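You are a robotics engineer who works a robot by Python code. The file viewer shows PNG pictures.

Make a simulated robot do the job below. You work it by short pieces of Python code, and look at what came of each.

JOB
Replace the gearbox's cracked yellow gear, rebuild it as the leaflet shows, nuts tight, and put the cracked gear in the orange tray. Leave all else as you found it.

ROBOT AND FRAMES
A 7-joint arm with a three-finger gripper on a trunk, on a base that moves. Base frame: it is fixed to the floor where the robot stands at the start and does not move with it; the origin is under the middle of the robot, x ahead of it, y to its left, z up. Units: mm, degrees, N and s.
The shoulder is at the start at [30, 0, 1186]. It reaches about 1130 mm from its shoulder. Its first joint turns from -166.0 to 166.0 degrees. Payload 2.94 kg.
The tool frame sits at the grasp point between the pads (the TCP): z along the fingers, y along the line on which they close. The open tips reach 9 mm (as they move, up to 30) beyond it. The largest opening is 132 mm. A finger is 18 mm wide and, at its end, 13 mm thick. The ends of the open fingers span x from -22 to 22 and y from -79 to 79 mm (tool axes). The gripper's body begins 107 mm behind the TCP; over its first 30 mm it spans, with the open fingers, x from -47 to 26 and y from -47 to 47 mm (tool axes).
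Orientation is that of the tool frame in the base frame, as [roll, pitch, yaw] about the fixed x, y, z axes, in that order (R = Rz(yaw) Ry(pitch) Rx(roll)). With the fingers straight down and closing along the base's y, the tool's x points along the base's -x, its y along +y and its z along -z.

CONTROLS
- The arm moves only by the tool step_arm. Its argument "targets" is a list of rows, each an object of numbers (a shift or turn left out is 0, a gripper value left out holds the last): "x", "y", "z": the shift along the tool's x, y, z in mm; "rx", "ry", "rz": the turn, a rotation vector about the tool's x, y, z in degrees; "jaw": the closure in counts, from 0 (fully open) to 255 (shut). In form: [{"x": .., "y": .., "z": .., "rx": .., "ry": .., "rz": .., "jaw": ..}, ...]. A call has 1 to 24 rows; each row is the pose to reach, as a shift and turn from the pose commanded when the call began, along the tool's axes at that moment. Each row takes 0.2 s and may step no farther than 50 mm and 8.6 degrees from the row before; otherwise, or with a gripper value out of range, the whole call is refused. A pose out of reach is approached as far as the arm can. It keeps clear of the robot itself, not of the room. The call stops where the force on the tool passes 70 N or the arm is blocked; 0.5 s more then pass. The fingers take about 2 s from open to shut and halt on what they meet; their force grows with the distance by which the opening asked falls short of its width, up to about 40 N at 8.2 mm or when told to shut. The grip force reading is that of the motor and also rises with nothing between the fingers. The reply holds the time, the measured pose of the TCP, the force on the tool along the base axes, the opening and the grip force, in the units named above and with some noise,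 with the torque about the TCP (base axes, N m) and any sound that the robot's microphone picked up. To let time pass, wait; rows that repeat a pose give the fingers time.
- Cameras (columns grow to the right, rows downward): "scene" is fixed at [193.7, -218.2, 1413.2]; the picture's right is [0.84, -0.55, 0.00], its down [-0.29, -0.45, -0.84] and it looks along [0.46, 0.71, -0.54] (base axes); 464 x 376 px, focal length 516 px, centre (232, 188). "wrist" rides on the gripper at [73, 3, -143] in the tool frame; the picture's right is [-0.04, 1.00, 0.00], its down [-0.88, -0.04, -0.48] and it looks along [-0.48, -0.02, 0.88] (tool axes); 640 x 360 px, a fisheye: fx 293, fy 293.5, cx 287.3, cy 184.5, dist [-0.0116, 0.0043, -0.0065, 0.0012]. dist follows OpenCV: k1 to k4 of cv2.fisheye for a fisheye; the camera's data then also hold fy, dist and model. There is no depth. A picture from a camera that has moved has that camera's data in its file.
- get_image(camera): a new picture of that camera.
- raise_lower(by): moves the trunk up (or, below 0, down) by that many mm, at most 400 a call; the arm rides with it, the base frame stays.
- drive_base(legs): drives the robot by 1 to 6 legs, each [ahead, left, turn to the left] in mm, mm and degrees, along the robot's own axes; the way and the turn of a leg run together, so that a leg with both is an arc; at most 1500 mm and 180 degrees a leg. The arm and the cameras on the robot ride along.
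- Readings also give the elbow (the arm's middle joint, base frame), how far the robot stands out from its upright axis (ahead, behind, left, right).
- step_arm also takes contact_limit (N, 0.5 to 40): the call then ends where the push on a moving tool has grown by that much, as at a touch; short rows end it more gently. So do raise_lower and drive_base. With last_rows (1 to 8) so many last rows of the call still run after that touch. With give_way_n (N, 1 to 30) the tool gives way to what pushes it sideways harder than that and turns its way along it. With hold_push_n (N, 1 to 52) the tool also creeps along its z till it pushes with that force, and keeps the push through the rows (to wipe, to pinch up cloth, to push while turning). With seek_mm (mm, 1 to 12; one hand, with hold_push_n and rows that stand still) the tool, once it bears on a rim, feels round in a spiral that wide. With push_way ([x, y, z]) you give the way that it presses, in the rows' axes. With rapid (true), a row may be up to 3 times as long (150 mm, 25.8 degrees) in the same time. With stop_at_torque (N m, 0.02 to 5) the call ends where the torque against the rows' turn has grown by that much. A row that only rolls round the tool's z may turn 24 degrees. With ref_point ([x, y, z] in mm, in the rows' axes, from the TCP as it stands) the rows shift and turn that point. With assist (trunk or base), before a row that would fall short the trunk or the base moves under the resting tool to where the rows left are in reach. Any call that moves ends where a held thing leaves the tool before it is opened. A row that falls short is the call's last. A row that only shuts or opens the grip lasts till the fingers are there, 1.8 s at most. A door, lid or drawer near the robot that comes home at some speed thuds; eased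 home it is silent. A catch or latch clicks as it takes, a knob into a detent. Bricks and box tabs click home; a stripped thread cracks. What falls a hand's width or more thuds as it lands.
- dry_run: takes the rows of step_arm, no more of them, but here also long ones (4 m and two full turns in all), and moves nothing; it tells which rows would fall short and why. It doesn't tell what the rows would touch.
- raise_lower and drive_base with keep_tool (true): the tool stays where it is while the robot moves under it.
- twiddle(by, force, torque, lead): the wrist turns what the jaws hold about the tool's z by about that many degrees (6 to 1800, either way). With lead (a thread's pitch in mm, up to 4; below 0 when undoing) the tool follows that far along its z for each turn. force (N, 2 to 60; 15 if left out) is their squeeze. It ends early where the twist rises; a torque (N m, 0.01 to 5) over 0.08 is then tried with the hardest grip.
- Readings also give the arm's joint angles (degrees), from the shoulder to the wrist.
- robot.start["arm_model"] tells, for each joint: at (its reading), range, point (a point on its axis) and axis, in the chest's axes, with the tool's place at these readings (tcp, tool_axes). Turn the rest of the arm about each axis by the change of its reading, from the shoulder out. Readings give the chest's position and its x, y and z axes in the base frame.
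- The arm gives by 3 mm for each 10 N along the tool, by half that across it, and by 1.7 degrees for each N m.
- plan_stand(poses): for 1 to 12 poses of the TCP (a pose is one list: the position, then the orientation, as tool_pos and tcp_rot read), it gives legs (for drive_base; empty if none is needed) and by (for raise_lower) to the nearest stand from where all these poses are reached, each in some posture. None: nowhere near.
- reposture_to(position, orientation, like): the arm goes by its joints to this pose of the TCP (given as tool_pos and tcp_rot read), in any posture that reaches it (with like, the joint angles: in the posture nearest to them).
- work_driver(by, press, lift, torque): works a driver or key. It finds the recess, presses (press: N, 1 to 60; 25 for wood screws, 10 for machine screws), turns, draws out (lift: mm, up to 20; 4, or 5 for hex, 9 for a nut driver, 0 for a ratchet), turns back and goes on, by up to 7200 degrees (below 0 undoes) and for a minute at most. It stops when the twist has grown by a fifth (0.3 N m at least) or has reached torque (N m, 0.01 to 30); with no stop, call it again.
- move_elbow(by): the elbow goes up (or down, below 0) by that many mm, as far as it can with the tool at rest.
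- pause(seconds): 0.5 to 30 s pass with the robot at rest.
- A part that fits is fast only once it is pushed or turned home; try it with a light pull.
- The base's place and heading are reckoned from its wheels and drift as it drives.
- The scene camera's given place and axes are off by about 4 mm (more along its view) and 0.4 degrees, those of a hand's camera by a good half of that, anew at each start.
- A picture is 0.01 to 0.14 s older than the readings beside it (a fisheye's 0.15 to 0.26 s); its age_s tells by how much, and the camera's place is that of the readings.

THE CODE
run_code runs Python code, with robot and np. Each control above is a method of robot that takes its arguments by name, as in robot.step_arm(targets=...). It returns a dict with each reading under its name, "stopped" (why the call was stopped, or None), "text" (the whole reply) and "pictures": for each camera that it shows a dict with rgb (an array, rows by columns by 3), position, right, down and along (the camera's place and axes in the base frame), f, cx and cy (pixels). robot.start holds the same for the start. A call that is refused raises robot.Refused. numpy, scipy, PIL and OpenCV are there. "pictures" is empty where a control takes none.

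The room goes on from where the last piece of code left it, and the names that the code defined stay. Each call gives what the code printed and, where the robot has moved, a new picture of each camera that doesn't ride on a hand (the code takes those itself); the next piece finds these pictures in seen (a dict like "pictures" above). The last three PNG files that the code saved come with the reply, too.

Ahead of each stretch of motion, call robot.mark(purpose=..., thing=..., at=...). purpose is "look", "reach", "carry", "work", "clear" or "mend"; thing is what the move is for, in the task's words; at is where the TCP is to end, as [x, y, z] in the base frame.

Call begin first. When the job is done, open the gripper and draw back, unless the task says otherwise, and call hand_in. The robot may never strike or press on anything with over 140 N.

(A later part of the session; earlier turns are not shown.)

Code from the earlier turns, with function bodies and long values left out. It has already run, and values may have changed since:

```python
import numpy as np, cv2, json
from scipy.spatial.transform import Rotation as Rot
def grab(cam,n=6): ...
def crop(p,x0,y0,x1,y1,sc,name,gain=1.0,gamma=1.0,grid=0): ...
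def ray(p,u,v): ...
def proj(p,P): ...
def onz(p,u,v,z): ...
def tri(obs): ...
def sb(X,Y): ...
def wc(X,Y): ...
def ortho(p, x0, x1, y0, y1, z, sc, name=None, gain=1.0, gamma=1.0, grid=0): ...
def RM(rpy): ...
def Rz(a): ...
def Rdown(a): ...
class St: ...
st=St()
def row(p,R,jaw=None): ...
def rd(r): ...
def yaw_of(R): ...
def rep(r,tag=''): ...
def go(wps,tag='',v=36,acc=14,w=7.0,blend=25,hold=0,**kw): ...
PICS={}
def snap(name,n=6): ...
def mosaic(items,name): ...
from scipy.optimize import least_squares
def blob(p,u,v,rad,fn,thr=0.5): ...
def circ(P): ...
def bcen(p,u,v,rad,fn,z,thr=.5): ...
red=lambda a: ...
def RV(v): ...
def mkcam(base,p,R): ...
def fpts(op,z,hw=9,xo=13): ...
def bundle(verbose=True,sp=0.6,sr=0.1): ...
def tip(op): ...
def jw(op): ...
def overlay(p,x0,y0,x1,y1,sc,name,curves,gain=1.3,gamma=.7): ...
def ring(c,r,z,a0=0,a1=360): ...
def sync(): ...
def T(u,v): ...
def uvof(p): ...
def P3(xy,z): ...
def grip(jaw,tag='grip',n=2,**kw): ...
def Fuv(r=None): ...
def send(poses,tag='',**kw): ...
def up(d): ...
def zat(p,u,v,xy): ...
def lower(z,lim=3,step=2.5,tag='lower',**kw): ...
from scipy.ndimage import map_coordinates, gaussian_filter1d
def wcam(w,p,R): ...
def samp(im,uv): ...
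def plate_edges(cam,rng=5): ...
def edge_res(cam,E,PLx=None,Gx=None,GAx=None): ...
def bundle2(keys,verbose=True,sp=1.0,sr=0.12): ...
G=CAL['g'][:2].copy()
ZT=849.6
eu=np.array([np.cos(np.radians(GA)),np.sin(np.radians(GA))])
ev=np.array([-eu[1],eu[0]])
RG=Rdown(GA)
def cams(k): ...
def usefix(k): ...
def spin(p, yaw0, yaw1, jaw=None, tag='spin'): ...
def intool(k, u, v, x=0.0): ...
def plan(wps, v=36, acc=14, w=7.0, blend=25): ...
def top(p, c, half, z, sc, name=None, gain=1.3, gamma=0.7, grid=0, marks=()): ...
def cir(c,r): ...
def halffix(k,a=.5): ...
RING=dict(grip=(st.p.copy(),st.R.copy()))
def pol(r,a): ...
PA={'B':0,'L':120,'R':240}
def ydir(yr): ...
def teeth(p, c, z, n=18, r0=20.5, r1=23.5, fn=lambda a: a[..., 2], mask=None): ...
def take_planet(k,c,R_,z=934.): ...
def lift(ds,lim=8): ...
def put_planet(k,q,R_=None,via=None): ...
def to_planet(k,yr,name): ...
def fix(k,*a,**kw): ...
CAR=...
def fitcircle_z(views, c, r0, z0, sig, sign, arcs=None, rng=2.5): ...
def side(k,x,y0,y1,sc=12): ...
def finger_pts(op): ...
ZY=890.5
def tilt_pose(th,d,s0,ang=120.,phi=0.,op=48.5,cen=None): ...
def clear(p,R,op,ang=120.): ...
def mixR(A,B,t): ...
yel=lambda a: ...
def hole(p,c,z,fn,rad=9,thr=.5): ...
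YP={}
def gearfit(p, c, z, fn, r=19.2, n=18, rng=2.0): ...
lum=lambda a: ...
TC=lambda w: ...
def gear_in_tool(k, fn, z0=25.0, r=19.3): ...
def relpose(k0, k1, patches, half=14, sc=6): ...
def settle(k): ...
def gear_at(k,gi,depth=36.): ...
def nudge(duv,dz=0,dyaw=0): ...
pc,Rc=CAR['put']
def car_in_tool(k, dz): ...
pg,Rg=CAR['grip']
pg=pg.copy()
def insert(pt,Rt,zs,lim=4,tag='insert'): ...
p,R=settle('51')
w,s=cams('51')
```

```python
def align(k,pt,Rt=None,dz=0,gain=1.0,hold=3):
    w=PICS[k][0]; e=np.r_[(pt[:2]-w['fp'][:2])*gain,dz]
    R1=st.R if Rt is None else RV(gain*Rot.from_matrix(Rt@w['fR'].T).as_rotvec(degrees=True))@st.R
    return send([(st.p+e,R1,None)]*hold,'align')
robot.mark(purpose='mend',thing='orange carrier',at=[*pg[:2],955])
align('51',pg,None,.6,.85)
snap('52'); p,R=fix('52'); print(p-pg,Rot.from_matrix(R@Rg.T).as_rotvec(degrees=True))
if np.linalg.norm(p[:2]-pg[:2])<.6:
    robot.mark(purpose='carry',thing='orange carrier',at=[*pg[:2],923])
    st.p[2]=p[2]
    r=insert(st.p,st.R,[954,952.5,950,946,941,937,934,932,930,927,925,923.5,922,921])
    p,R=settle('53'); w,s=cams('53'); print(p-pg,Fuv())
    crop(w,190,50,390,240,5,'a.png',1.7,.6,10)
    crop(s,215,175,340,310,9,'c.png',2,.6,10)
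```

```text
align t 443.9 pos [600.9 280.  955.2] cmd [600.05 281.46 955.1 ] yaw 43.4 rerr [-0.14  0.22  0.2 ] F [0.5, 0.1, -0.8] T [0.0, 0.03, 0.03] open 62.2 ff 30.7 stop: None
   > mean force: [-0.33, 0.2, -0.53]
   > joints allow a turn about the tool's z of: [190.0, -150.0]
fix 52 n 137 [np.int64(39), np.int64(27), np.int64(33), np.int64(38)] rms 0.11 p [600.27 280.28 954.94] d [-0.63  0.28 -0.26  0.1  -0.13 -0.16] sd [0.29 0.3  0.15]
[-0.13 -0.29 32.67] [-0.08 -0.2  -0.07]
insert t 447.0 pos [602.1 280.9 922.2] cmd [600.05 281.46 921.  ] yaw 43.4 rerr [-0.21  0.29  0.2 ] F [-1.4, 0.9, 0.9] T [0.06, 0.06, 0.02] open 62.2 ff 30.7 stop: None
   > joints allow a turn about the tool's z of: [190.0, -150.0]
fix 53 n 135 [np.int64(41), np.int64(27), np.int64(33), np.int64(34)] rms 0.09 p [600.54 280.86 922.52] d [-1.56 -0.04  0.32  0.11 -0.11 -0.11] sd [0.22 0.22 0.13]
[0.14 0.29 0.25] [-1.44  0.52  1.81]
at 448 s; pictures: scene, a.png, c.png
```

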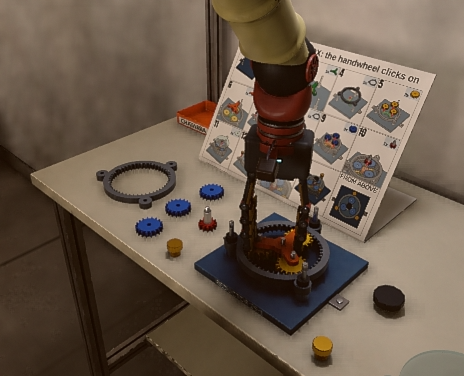

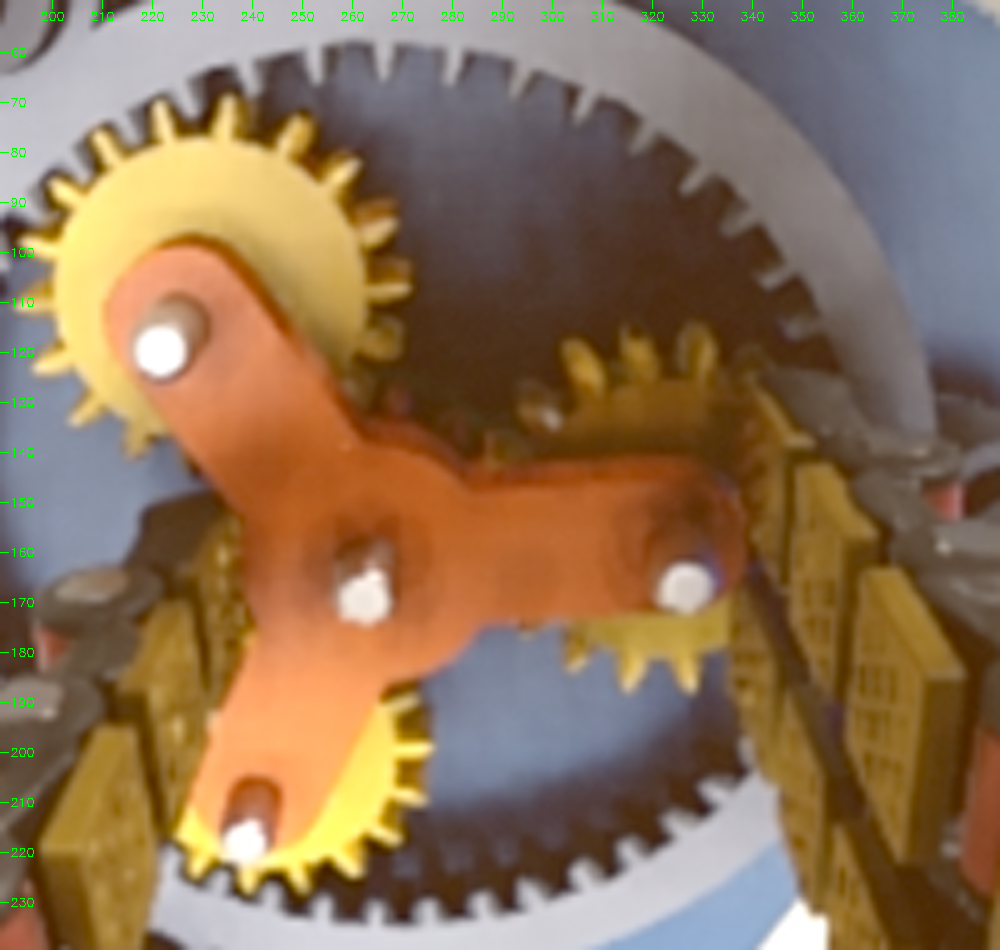

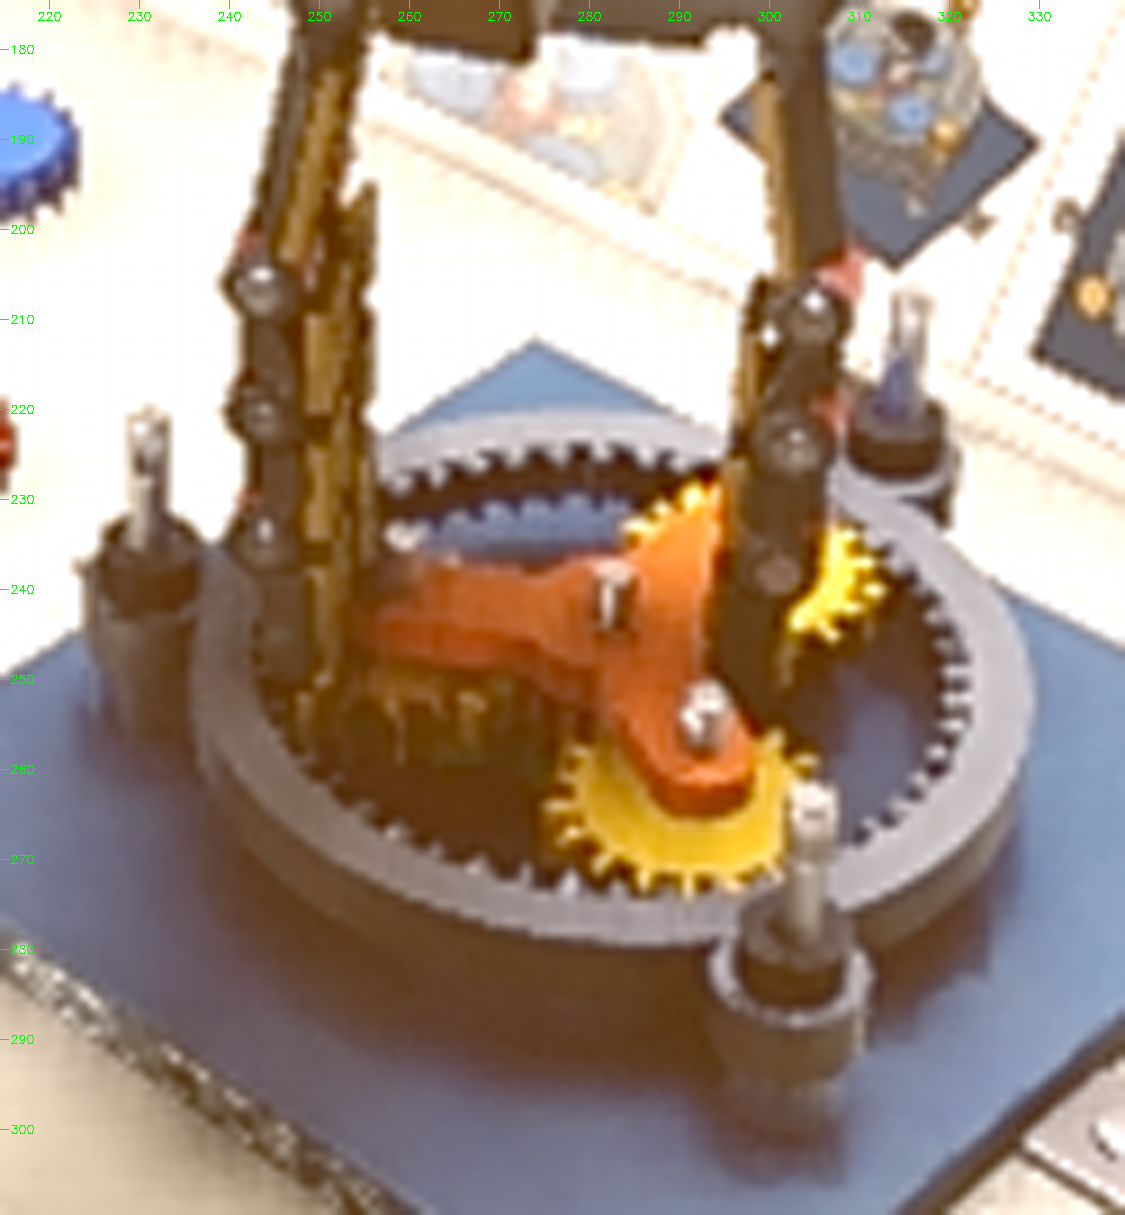

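```python
robot.mark(purpose='clear',thing='orange carrier',at=list(up(35)))
send([(up(.8),st.R,jw(72))]*3,'open')
snap('54'); fix('54'); usefix('54')
w28=PICS['28'][0]; w28['fp']=np.array([465.3,617.,879.3]); w28['fR']=w28['tR'].copy()
pr,Rr=w28['fp'],RING['put'][1]; R1=st.R.copy()
robot.mark(purpose='reach',thing='upper ring gear',at=list(pr))
go([(up(52),R1,None),(P3(T(-55,300),975),mixR(R1,Rr,.9),jw(26)),(pr+[0,0,60],Rr,None),(pr+[0,0,26],Rr,None)],'to ring',blend=25,w=7.5,hold=3)
w,s=snap('55'); fix('55'); w,s=cams('55')
rc=uvof(pr)+(np.zeros(2)-uvof(RING['grip'][0])); zr=ZT+12.5; print(rc)
PATR=[(*(rc+pol(83,240)),zr,13),(*(rc+pol(83,0)),zr,13),(*(rc+pol(64,290)),zr,12),(*(rc+pol(64,40)),zr,12),(*(rc+pol(64,330)),zr,12)]
p2,R2=relpose('28','55',PATR); print(p2-st.p,Rot.from_matrix(R2@w28['fR'].T).as_rotvec(degrees=True))
crop(w,0,0,640,360,2,'a.png',1.1,.85)
crop(s,215,195,340,310,9,'c.png',2,.6,10)
```

```text
open t 448.9 pos [602.1 280.9 921.8] cmd [600.05 281.46 921.8 ] yaw 43.2 rerr [-0.28  0.36  0.  ] F [-0.6, -0.5, 0.6] T [0.01, 0.03, -0.03] open 72.2 ff 0.1 stop: None
   > mean force: [0.19, 0.34, 0.01]
   > joints allow a turn about the tool's z of: [190.0, -150.0]
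fix 54 n 139 [np.int64(40), np.int64(27), np.int64(37), np.int64(35)] rms 0.12 p [599.9  280.85 922.16] d [-2.2  -0.05  0.36  0.11 -0.26 -0.02] sd [0.23 0.22 0.13]
to ring t 452.8 pos [465.8 616.8 905.6] cmd [465.3 617.  905.3] yaw 102.6 rerr [ 0.37 -0.02  0.13] F [0.1, -0.3, -0.2] T [0.0, -0.01, 0.02] open 26.5 ff 0.1 stop: None
   > mean force: [-0.02, 0.07, -0.35]
   > joints allow a turn about the tool's z of: [220.0, -120.0]
fix 55 plate not in view [465.55 616.9  905.45]
[ -1.47 371.76]
rel 55 [464.63 617.15 904.9 ] [-0.92  0.25 -0.55 -0.03 -0.01  0.13] sd [0.15 0.17 0.43] ncc [0.99, 1.0, 0.98, 0.98, 0.98] res [-0.01 -0.02 -0.21  0.04 -0.09  0.01  0.1  -0.05  0.27  0.02]
[-0.67  0.15 -0.4 ] [0.24 0.16 0.13]
at 453 s; pictures: scene, a.png, c.png
```

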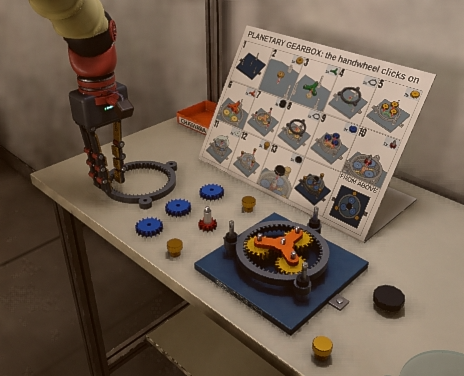

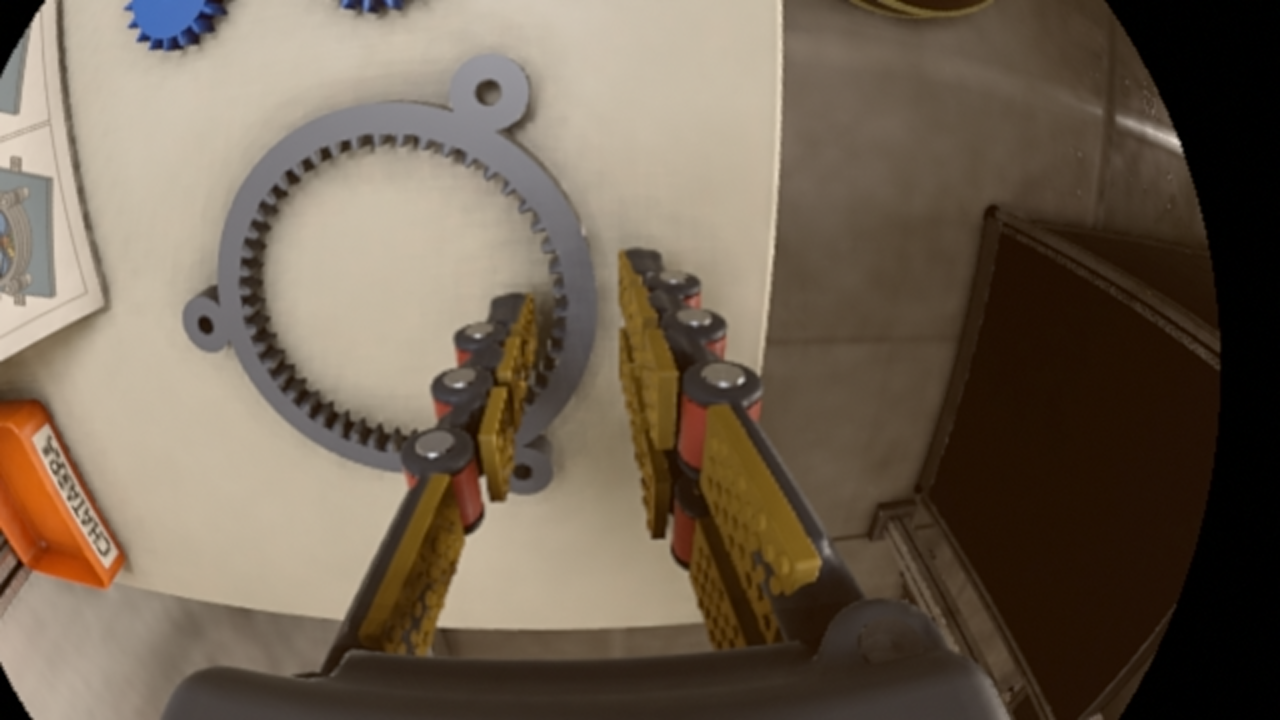

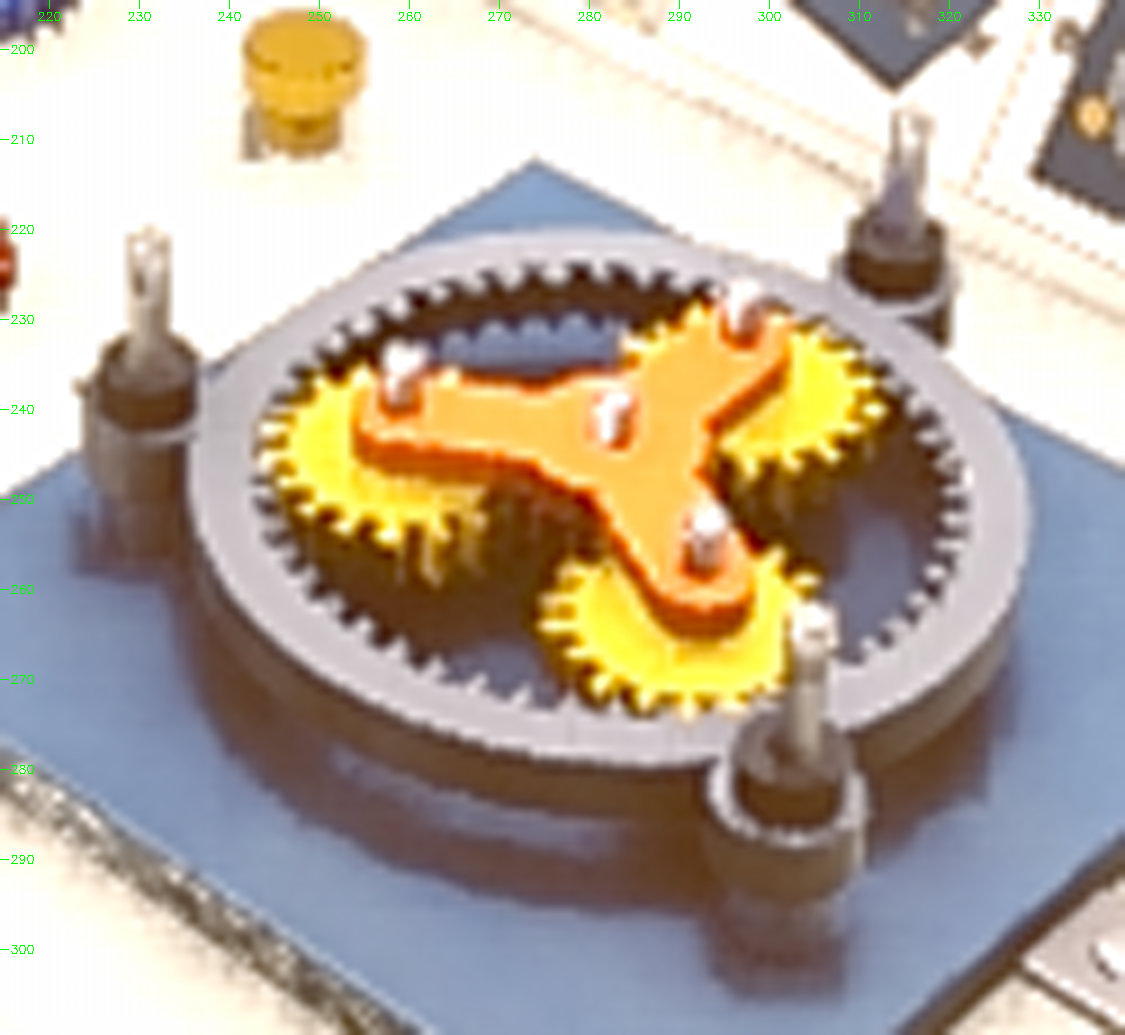

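```python
st.p=st.p+np.array([-.5,.1,-.3])
r=send([(P3(pr,z),Rr,None) for z in (901,894,887,883,881.3,880.8)],'down')
r=grip(jw(4),n=3); print(Fuv())
snap('56')
if 12<r['opening']<17:
    pg,Rg=RING['grip']; pg=pg.copy()
    robot.mark(purpose='carry',thing='upper ring gear',at=[*pg[:2],932])
    go([(up(50),st.R),(P3(T(-65,325),978),st.R),(P3(T(-65,25),980),Rg),(P3(pg,972),Rg),(P3(pg,963),Rg)],'carry',blend=22,v=32,acc=10,hold=3)
    w,s=snap('57'); p,R=fix('57'); w,s=cams('57'); print(p-pg,Rot.from_matrix(R@Rg.T).as_rotvec(degrees=True))
    crop(w,40,0,400,300,4,'a.png',1.2,.8,10)
    crop(s,200,150,345,310,8,'c.png',1.7,.6,10)
```

```text
down t 454.1 pos [466.7 617.  881.4] cmd [465.3 617.  880.8] yaw 102.6 rerr [ 0.37 -0.02  0.13] F [0.2, -0.2, -0.1] T [0.03, -0.03, 0.01] open 26.5 ff 0.0 stop: None
   > joints allow a turn about the tool's z of: [220.0, -120.0]
grip t 455.7 pos [466.4 617.3 881.4] cmd [465.3 617.  880.8] yaw 102.6 rerr [0.35 0.08 0.13] F [0.0, -0.3, -0.6] T [0.02, -0.01, 0.02] open 14.2 ff 40.0 stop: None
   > mean force: [-0.34, -0.13, 0.29]
   > joints allow a turn about the tool's z of: [220.0, -120.0]
[-0.36 -0.05  0.29]
carry t 460.1 pos [547.9 255.3 962. ] cmd [546.88 254.3  963.  ] yaw 102.5 rerr [0.23 0.15 0.03] F [-0.6, -0.6, -2.8] T [-0.01, 0.09, -0.01] open 14.2 ff 39.9 stop: None
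   > mean force: [-0.39, -0.2, -2.19]
   > joints allow a turn about the tool's z of: [240.0, -90.0]
fix 57 n 112 [np.int64(27), np.int64(13), np.int64(22), np.int64(50)] rms 0.09 p [547.19 253.89 963.18] d [-0.71 -1.41  1.18 -0.11 -0.11 -0.04] sd [0.37 0.3  0.32]
[ 0.32 -0.41 31.33] [ 0.12  0.04 -0.01]
at 460 s; pictures: scene, a.png, c.png
```

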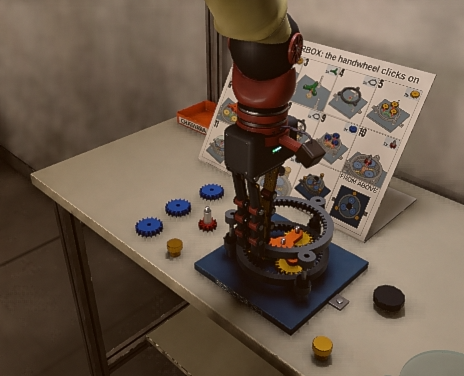

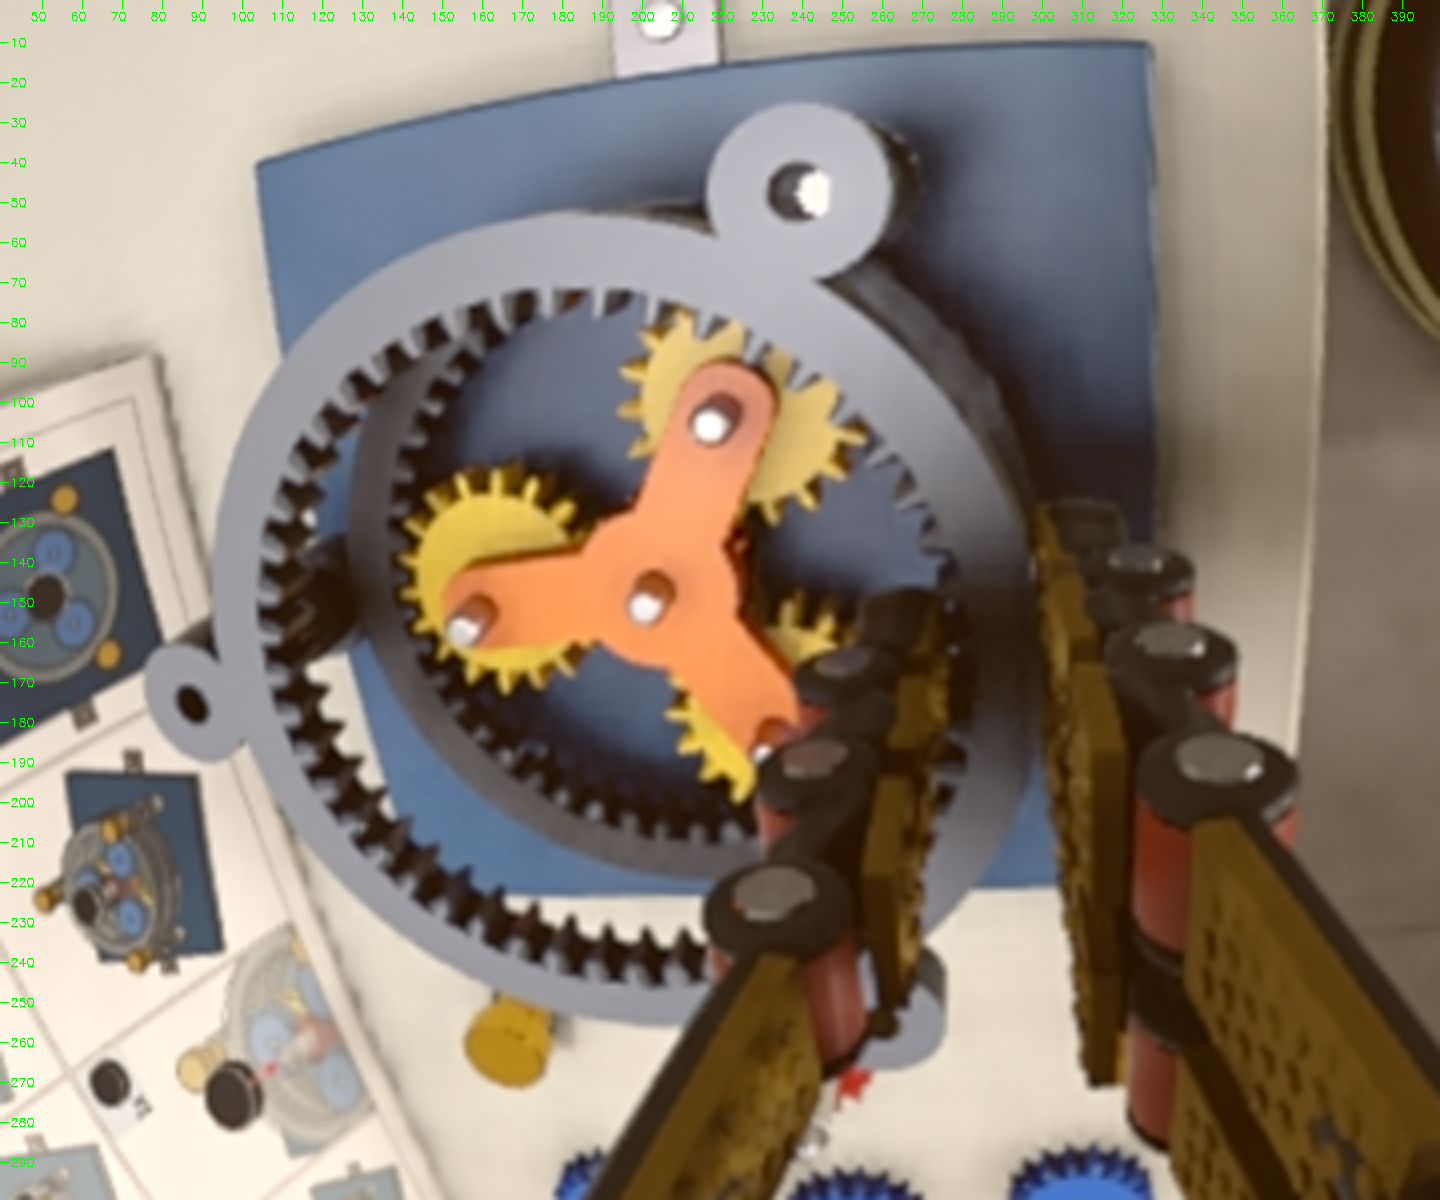

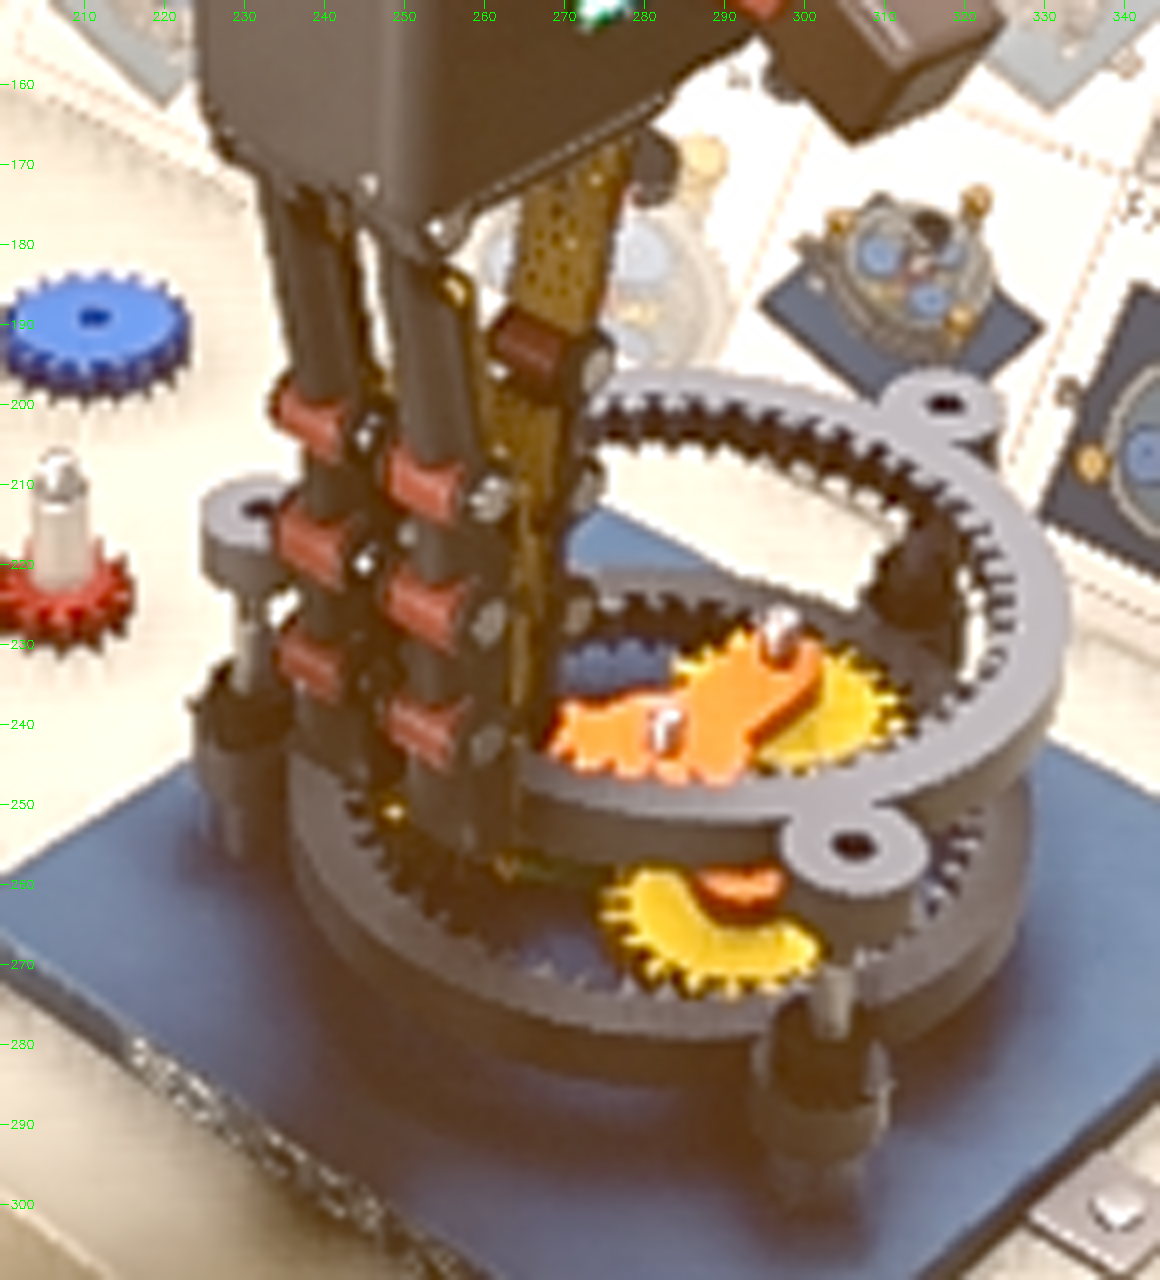

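```python
def edge_fit(views,curves,x0,prior,iters=3,rng=3.):
    # curves: list per view of (centre_uv, radius, angles, sign, signal) on the part's top face; x=(du,dv,z,rx,ry,rz)
    def world(x,Q):
        L=np.c_[Q,np.zeros(len(Q))]@RV(x[3:]).T+[x[0],x[1],0]; return np.c_[G+L[:,:1]*eu+L[:,1:2]*ev,L[:,2]+x[2]]
    x=np.array(x0,float)
    for it in range(iters):
        D=[]
        for vi,p in enumerate(views):
            rgb=np.asarray(p['rgb'],float); Qs=[];Us=[];Ns=[]
            for c,r,angs,sign,fn in curves[vi]:
                im=fn(rgb)
                for a in angs:
                    Q=np.array([c+pol(r,a),c+pol(r,a+1),c+pol(r+.5,a)]); uv=proj(p,world(x,Q)); tt=uv[1]-uv[0]; n=np.array([-tt[1],tt[0]]); n/=np.linalg.norm(n)
                    if n@(uv[2]-uv[0])<0:n=-n
                    rg=rng if it==0 else 1.5; ds=np.arange(-rg-2,rg+2.01,.25); q=uv[0]+ds[:,None]*n
                    g=gaussian_filter1d(map_coordinates(im,[q[:,1],q[:,0]],order=1,mode='nearest'),2,order=1); g=np.abs(g) if sign==0 else sign*g; g[:8]=0;g[-8:]=0;k=np.argmax(g)
                    if g[k]>1.2 and 8<k<len(ds)-9:
                        kk=ds[k]+.125*(g[k-1]-g[k+1])/(g[k-1]-2*g[k]+g[k+1]); Qs.append(Q[0]);Us.append(uv[0]+kk*n);Ns.append(n)
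            D.append((np.array(Qs),np.array(Us),np.array(Ns)))
        f=lambda x:np.concatenate([(x-x0)/prior]+[((proj(views[vi],world(x,Q))-U)*Nn).sum(1)/.4 for vi,(Q,U,Nn) in enumerate(D) if len(Q)])
        so=least_squares(f,x,loss='cauchy'); x=so.x
    return x,world,[len(d[0]) for d in D],np.median(np.abs(so.fun[6:]))*.4,np.sqrt(np.diag(np.linalg.inv(so.jac.T@so.jac)))
gr=lambda a:a.mean(-1)
def ring_fit(k,z0):
    w,s=cams(k); O=np.zeros(2); E={n:pol(82.9,a) for n,a in PA.items()}
    cw=[(O,73.6,np.r_[12:105:2.,255:345:2.],0,gr),(E['R'],12.4,np.r_[120:360:6.],0,gr),(E['B'],12.4,np.r_[-50:110:8.],0,gr),(E['L'],12.4,np.r_[100:200:8.],0,gr)]
    cs=[(O,73.6,np.r_[195:228:3.,255:345:3.],-1,gr),(E['R'],12.4,np.r_[130:300:10.],-1,gr),(E['B'],12.4,np.r_[200:290:15.],-1,gr)]
    x,world,n,e,sd=edge_fit([w,s],[cw,cs],[0,0,z0,0,0,0],np.array([3,3,3,1,1,1.]))
    H=world(x,np.array([E[n] for n in 'BLR'])); Hb=H-12.5*np.r_[(RV(x[3:])[:2,2]@np.array([eu,ev])),RV(x[3:])[2,2]]
    print(k,'x',x,'sd',sd,n,round(e,2)); print('   hole bottoms off',[np.r_[uvof(h)-E[n],h[2]] for h,n in zip(Hb,'BLR')]); return x
x26=ring_fit('26',914.3); x25=ring_fit('25',914.3); x57=ring_fit('57',944); x27=ring_fit('27',961)
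```

```text
26 x [  0.01   0.58 913.15  -0.26   0.05   0.12] sd [0.15 0.1  0.15 0.09 0.11 0.08] [151, 49] 0.29
   hole bottoms off [array([ -0.01,   0.69, 900.57]), array([ -0.15,   0.43, 900.36]), array([  0.14,   0.44, 901.02])]
25 x [ -0.     0.81 912.87  -0.21   0.3   -0.02] sd [0.13 0.08 0.15 0.11 0.11 0.07] [146, 49] 0.24
   hole bottoms off [array([ -0.07,   0.73, 899.93]), array([ -0.04,   0.78, 900.33]), array([ -0.1 ,   0.78, 900.85])]
57 x [  0.06  -0.11 941.57  -0.22   0.18   0.08] sd [0.12 0.07 0.15 0.11 0.12 0.08] [150, 45] 0.32
   hole bottoms off [array([  0.02,  -0.04, 928.82]), array([ -0.07,  -0.21, 928.93]), array([  0.12,  -0.21, 929.48])]
27 x [ -0.4    1.14 959.83  -0.36   0.15   0.09] sd [0.11 0.08 0.12 0.1  0.1  0.08] [155, 51] 0.32
   hole bottoms off [array([ -0.43,   1.19, 947.12]), array([ -0.54,   0.99, 946.99]), array([ -0.31,   1.  , 947.89])]
at 460 s; pictures: none, as the robot has not moved
```

```python
ref=(x26+x25)/2; e=ref[:2]-x57[:2]
p1,R1=nudge(e*.9,-.3)
send([(p1,R1,None)]*3,'align')
snap('58'); p,R=fix('58'); x58=ring_fit('58',941.3)
if np.linalg.norm(x58[:2]-ref[:2])<.55:
    st.p[2]=p[2]; z0=p[2]
    r=insert(st.p,st.R,[z0-d for d in (1,2.5,4,6,9,13,17,21,24,26,27.5,29,30.5)],5)
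    p,R=settle('59'); w,s=cams('59'); print(p,Fuv()); x59=ring_fit('59',x58[2]-(z0-p[2]))
    crop(w,40,0,400,300,3,'a.png',1.2,.8,10)
    crop(s,200,170,345,310,8,'c.png',1.7,.6,10)
```

```text
align t 460.8 pos [548.8 255.  961.7] cmd [546.67 255.   962.7 ] yaw 102.5 rerr [0.13 0.13 0.03] F [-0.2, 1.0, -0.4] T [-0.02, 0.07, 0.01] open 14.2 ff 39.4 stop: None
   > mean force: [-0.05, 0.03, -1.44]
   > joints allow a turn about the tool's z of: [240.0, -90.0]
fix 58 n 114 [np.int64(28), np.int64(14), np.int64(22), np.int64(50)] rms 0.09 p [547.82 254.99 962.64] d [-0.98 -0.01  0.94 -0.03 -0.17 -0.1 ] sd [0.41 0.27 0.34]
58 x [  0.87   0.79 941.2   -0.35   0.12   0.06] sd [0.12 0.07 0.13 0.1  0.11 0.08] [148, 44] 0.3
   hole bottoms off [array([  0.85,   0.81, 928.52]), array([  0.77,   0.67, 928.35]), array([  0.93,   0.67, 929.22])]
at 461 s; pictures: scene
```

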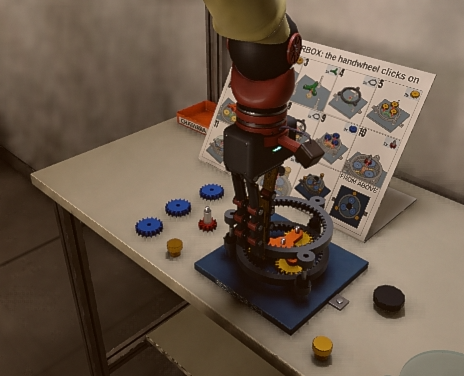

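```python
e=ref[:2]-x58[:2]
p1,R1=nudge(e*.8,0)
send([(p1,R1,None)]*3,'align')
snap('58'); p,R=fix('58'); x58=ring_fit('58',941.3)
if np.linalg.norm(x58[:2]-ref[:2])<.7:
    st.p[2]=p[2]; z0=p[2]
    r=insert(st.p,st.R,[z0-d for d in (1,2.5,4,6,9,13,17,21,24,26,27.5,29,30.5)],5)
    p,R=settle('59'); w,s=cams('59'); print(p,Fuv()); x59=ring_fit('59',x58[2]-(z0-p[2]))
    crop(w,40,0,400,300,3,'a.png',1.2,.8,10)
    crop(s,200,170,345,310,8,'c.png',1.7,.6,10)
```

```text
align t 461.5 pos [546.7 254.8 961.4] cmd [546.   254.77 962.7 ] yaw 102.5 rerr [0.28 0.37 0.03] F [0.4, -1.1, -3.2] T [-0.02, 0.19, -0.01] open 14.2 ff 39.5 stop: None
   > mean force: [-0.27, -0.2, -1.72]
   > joints allow a turn about the tool's z of: [240.0, -90.0]
fix 58 n 114 [np.int64(27), np.int64(14), np.int64(23), np.int64(50)] rms 0.09 p [547.24 254.1  962.64] d [ 0.54 -0.7   1.24 -0.08 -0.25 -0.03] sd [0.43 0.28 0.35]
58 x [  0.06   0.21 941.07  -0.22   0.32   0.16] sd [0.12 0.07 0.15 0.1  0.12 0.07] [151, 44] 0.32
   hole bottoms off [array([ -0.01,   0.38, 928.1 ]), array([ -0.21,   0.04, 928.53]), array([  0.18,   0.05, 929.08])]
insert t 463.6 pos [546.7 254.9 951.1] cmd [546.   254.77 951.1 ] yaw 102.6 rerr [0.35 0.08 0.13] F [-2.5, 0.1, -0.5] T [-0.08, -0.01, -0.01] open 14.2 ff 39.8 stop: stopped in row 8: the force on the tool changed by as much as was asked; the commanded pose now lies on the row's line, as far along as the tool got
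   > joints allow a turn about the tool's z of: [240.0, -90.0]
   > stopped in row 8: the force on the tool changed by as much as was asked; the commanded pose now lies on the row's line, as far along as the tool got
fix 59 n 98 [np.int64(18), np.int64(15), np.int64(15), np.int64(50)] rms 0.10 p [546.97 254.25 951.07] d [ 0.27 -0.65 -0.03 -0.11 -0.1  -0.12] sd [0.35 0.29 0.3 ]
[546.97 254.25 951.07] [-2.06  0.27  0.02]
59 x [ -0.05   0.6  929.81  -0.28  -0.03   0.22] sd [0.15 0.09 0.15 0.1  0.11 0.08] [153, 42] 0.28
   hole bottoms off [array([ -0.04,   0.85, 917.36]), array([ -0.31,   0.37, 916.93]), array([  0.24,   0.38, 917.64])]
at 464 s; pictures: scene, a.png, c.png
```

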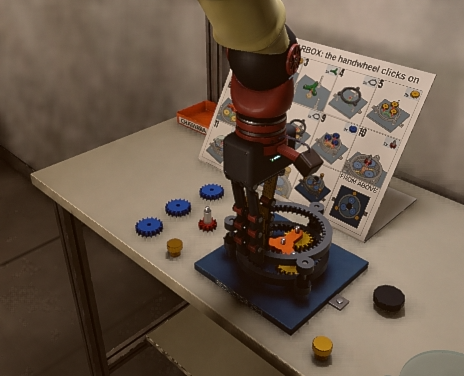

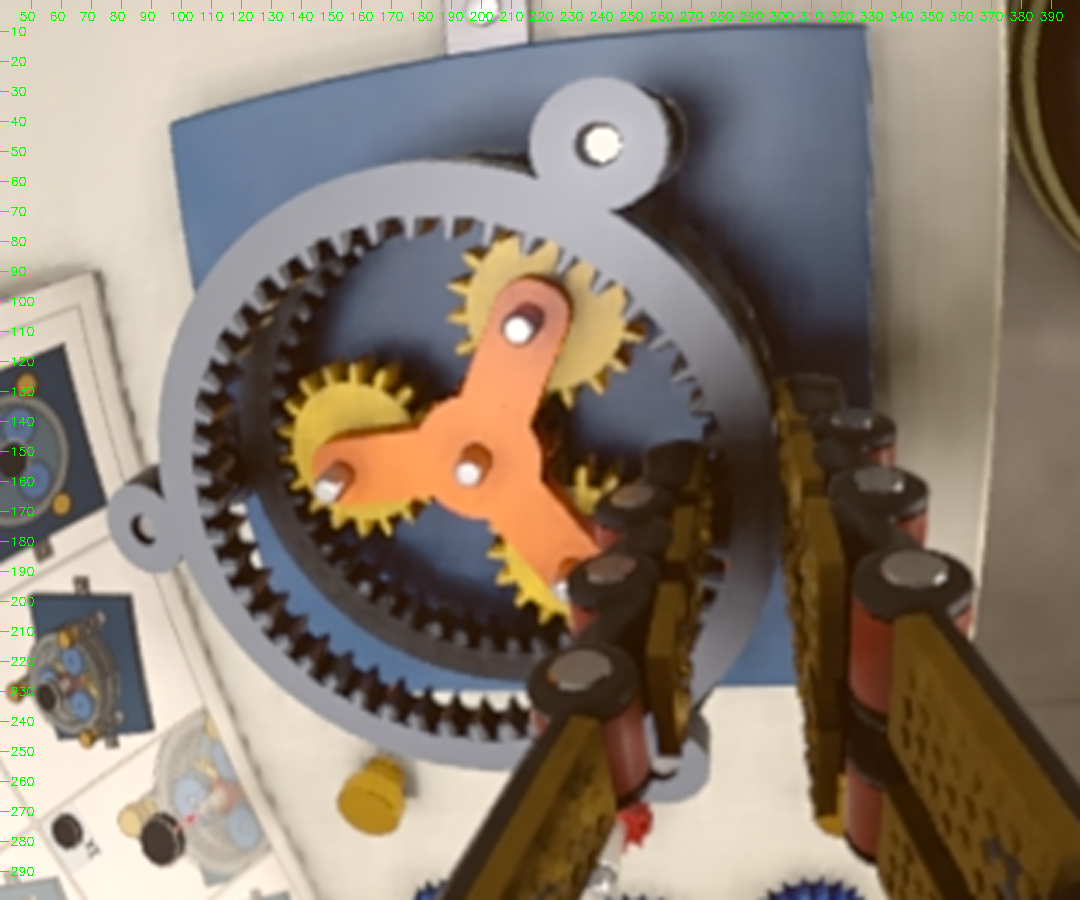

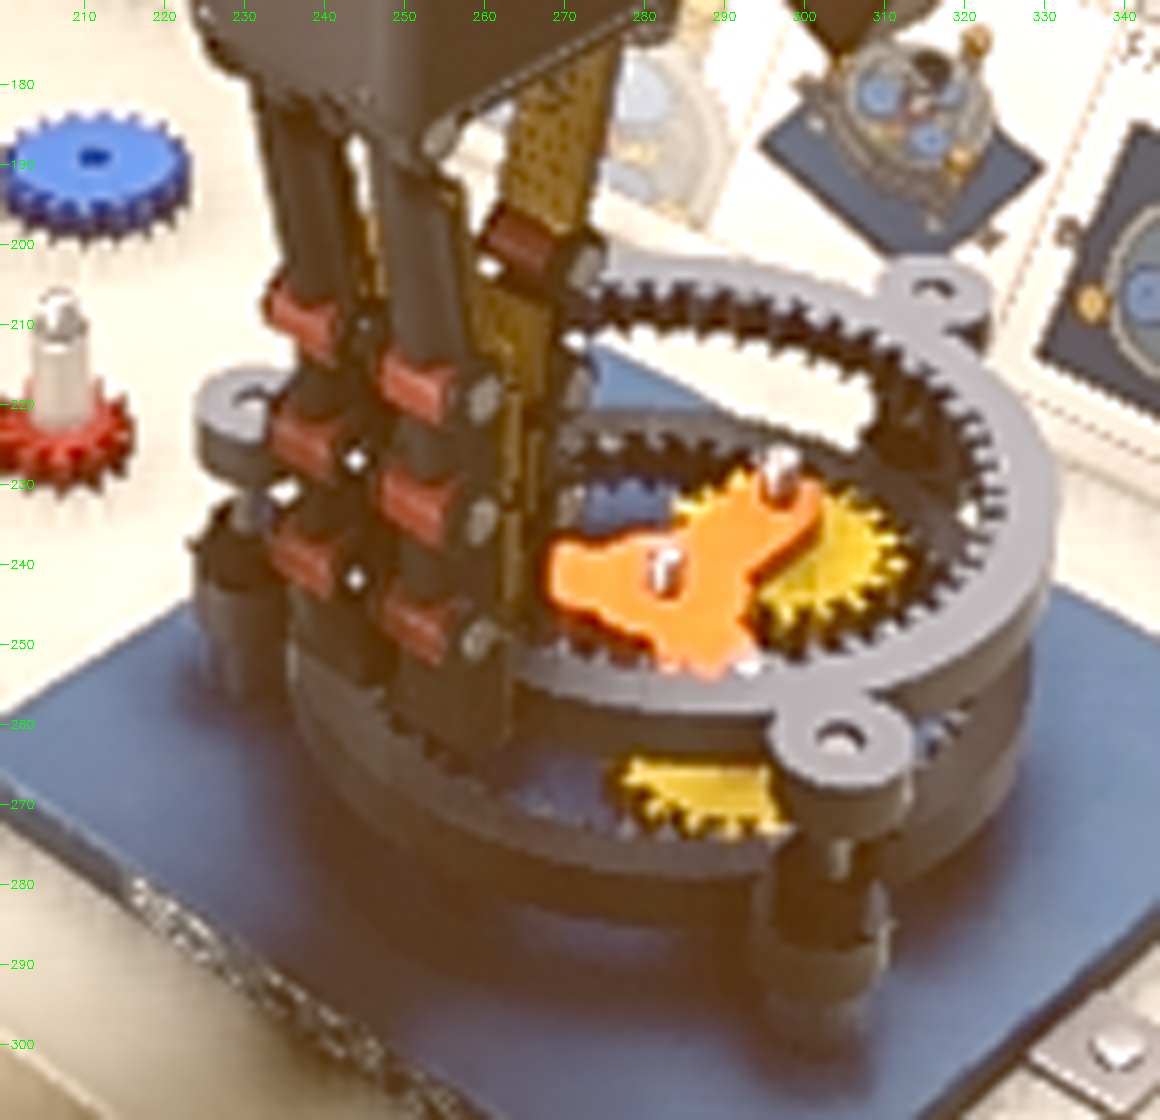

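```python
p1,R1=nudge((-.35,0),0,-.1); z0=p1[2]
r=insert(p1,R1,[z0-d for d in (0,1,2.5,4.5,7,10,13,15,16.5,18,19.5)],8)
p,R=settle('60'); w,s=cams('60'); print(p,Fuv(),st.last['ft_torque']); x60=ring_fit('60',x59[2]-(951.07-p[2]))
crop(w,40,0,400,300,3,'a.png',1.2,.8,10)
crop(s,200,170,345,310,8,'c.png',1.7,.6,10)
```

```text
insert t 465.8 pos [546.7 255.  951.1] cmd [546.   254.77 951.1 ] yaw 102.6 rerr [0.35 0.08 0.13] F [-2.0, 0.1, -0.3] T [0.11, 0.11, 0.08] open 14.2 ff 39.8 stop: stopped in row 6: the force on the tool changed by as much as was asked; the commanded pose now lies on the row's line, as far along as the tool got
   > joints allow a turn about the tool's z of: [240.0, -90.0]
   > stopped in row 6: the force on the tool changed by as much as was asked; the commanded pose now lies on the row's line, as far along as the tool got
fix 60 n 98 [np.int64(18), np.int64(14), np.int64(16), np.int64(50)] rms 0.11 p [547.06 254.25 950.93] d [ 0.46 -0.75 -0.17 -0.09 -0.08 -0.12] sd [0.34 0.28 0.28]
[547.06 254.25 950.93] [-1.42  0.18 -0.29] [-0.01, 0.06, -0.04]
60 x [  0.02   0.6  929.73  -0.3   -0.05   0.22] sd [0.14 0.09 0.15 0.1  0.11 0.08] [152, 43] 0.26
   hole bottoms off [array([  0.04,   0.85, 917.3 ]), array([ -0.23,   0.38, 916.83]), array([  0.31,   0.38, 917.57])]
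at 466 s; pictures: scene, a.png, c.png
```

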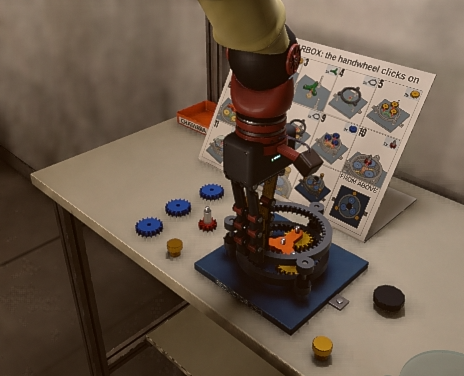

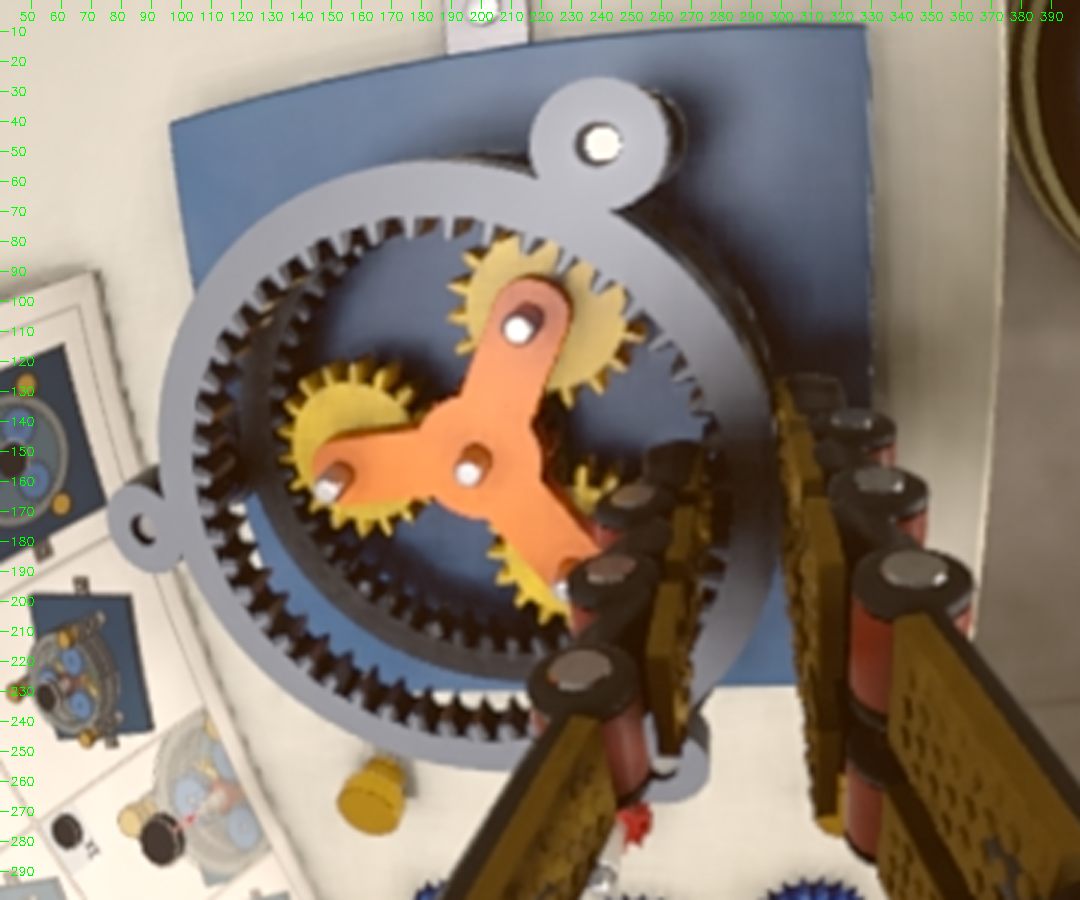

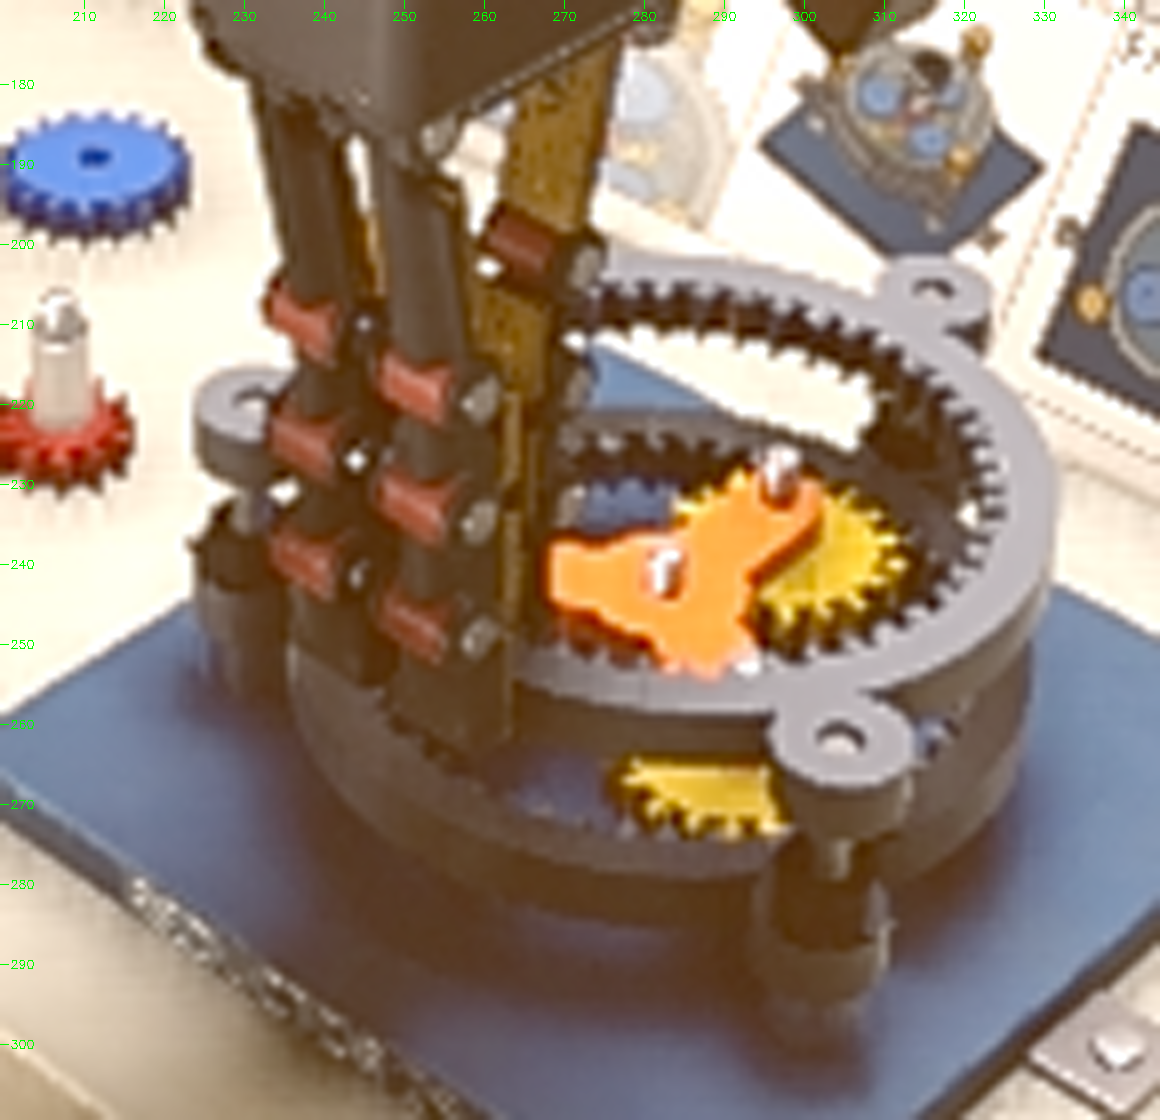

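```python
snap('61'); fix('61')
w,s=PICS['61']
crop(w,0,0,640,360,2,'a.png',1.3,.7)
c=proj(cams('61')[1],np.array([P3(G,910)]))[0]; print(c)
x0,y0=int(c[0]-90),int(c[1]-90)
crop(s,max(x0,0),max(y0,0),min(x0+180,464),min(y0+160,376),6,'b.png',1.3,.7)
print(list(PICS.keys()))
```

```text
fix 61 n 98 [np.int64(18), np.int64(14), np.int64(16), np.int64(50)] rms 0.11 p [547.08 254.25 950.92] d [ 0.48 -0.75 -0.18 -0.09 -0.08 -0.13] sd [0.34 0.28 0.28]
[282.88 238.12]
['0', '1', '2', '3', '4', '5', '6', '7', '8', '9', '10', '11', '12', '13', '14', '15', '16', '17', '18', '19', '20', '21', '22', '23', '24', '25', '26', '27', '28', '29', 'gL', '30', 'pL', 'aR', 'gR', 'pR', 'aB', 'gB', 'pB', '31', '32a', '32', '33', '34', '35', '36', '37', '38', '39', '40', '41', '42', '43', '44', '45', '46', '47', '48', '49', '50', '51', '52', '53', '54', '55', '56', '57', '58', '59', '60', '61']
at 466 s; pictures: a.png, b.png
```

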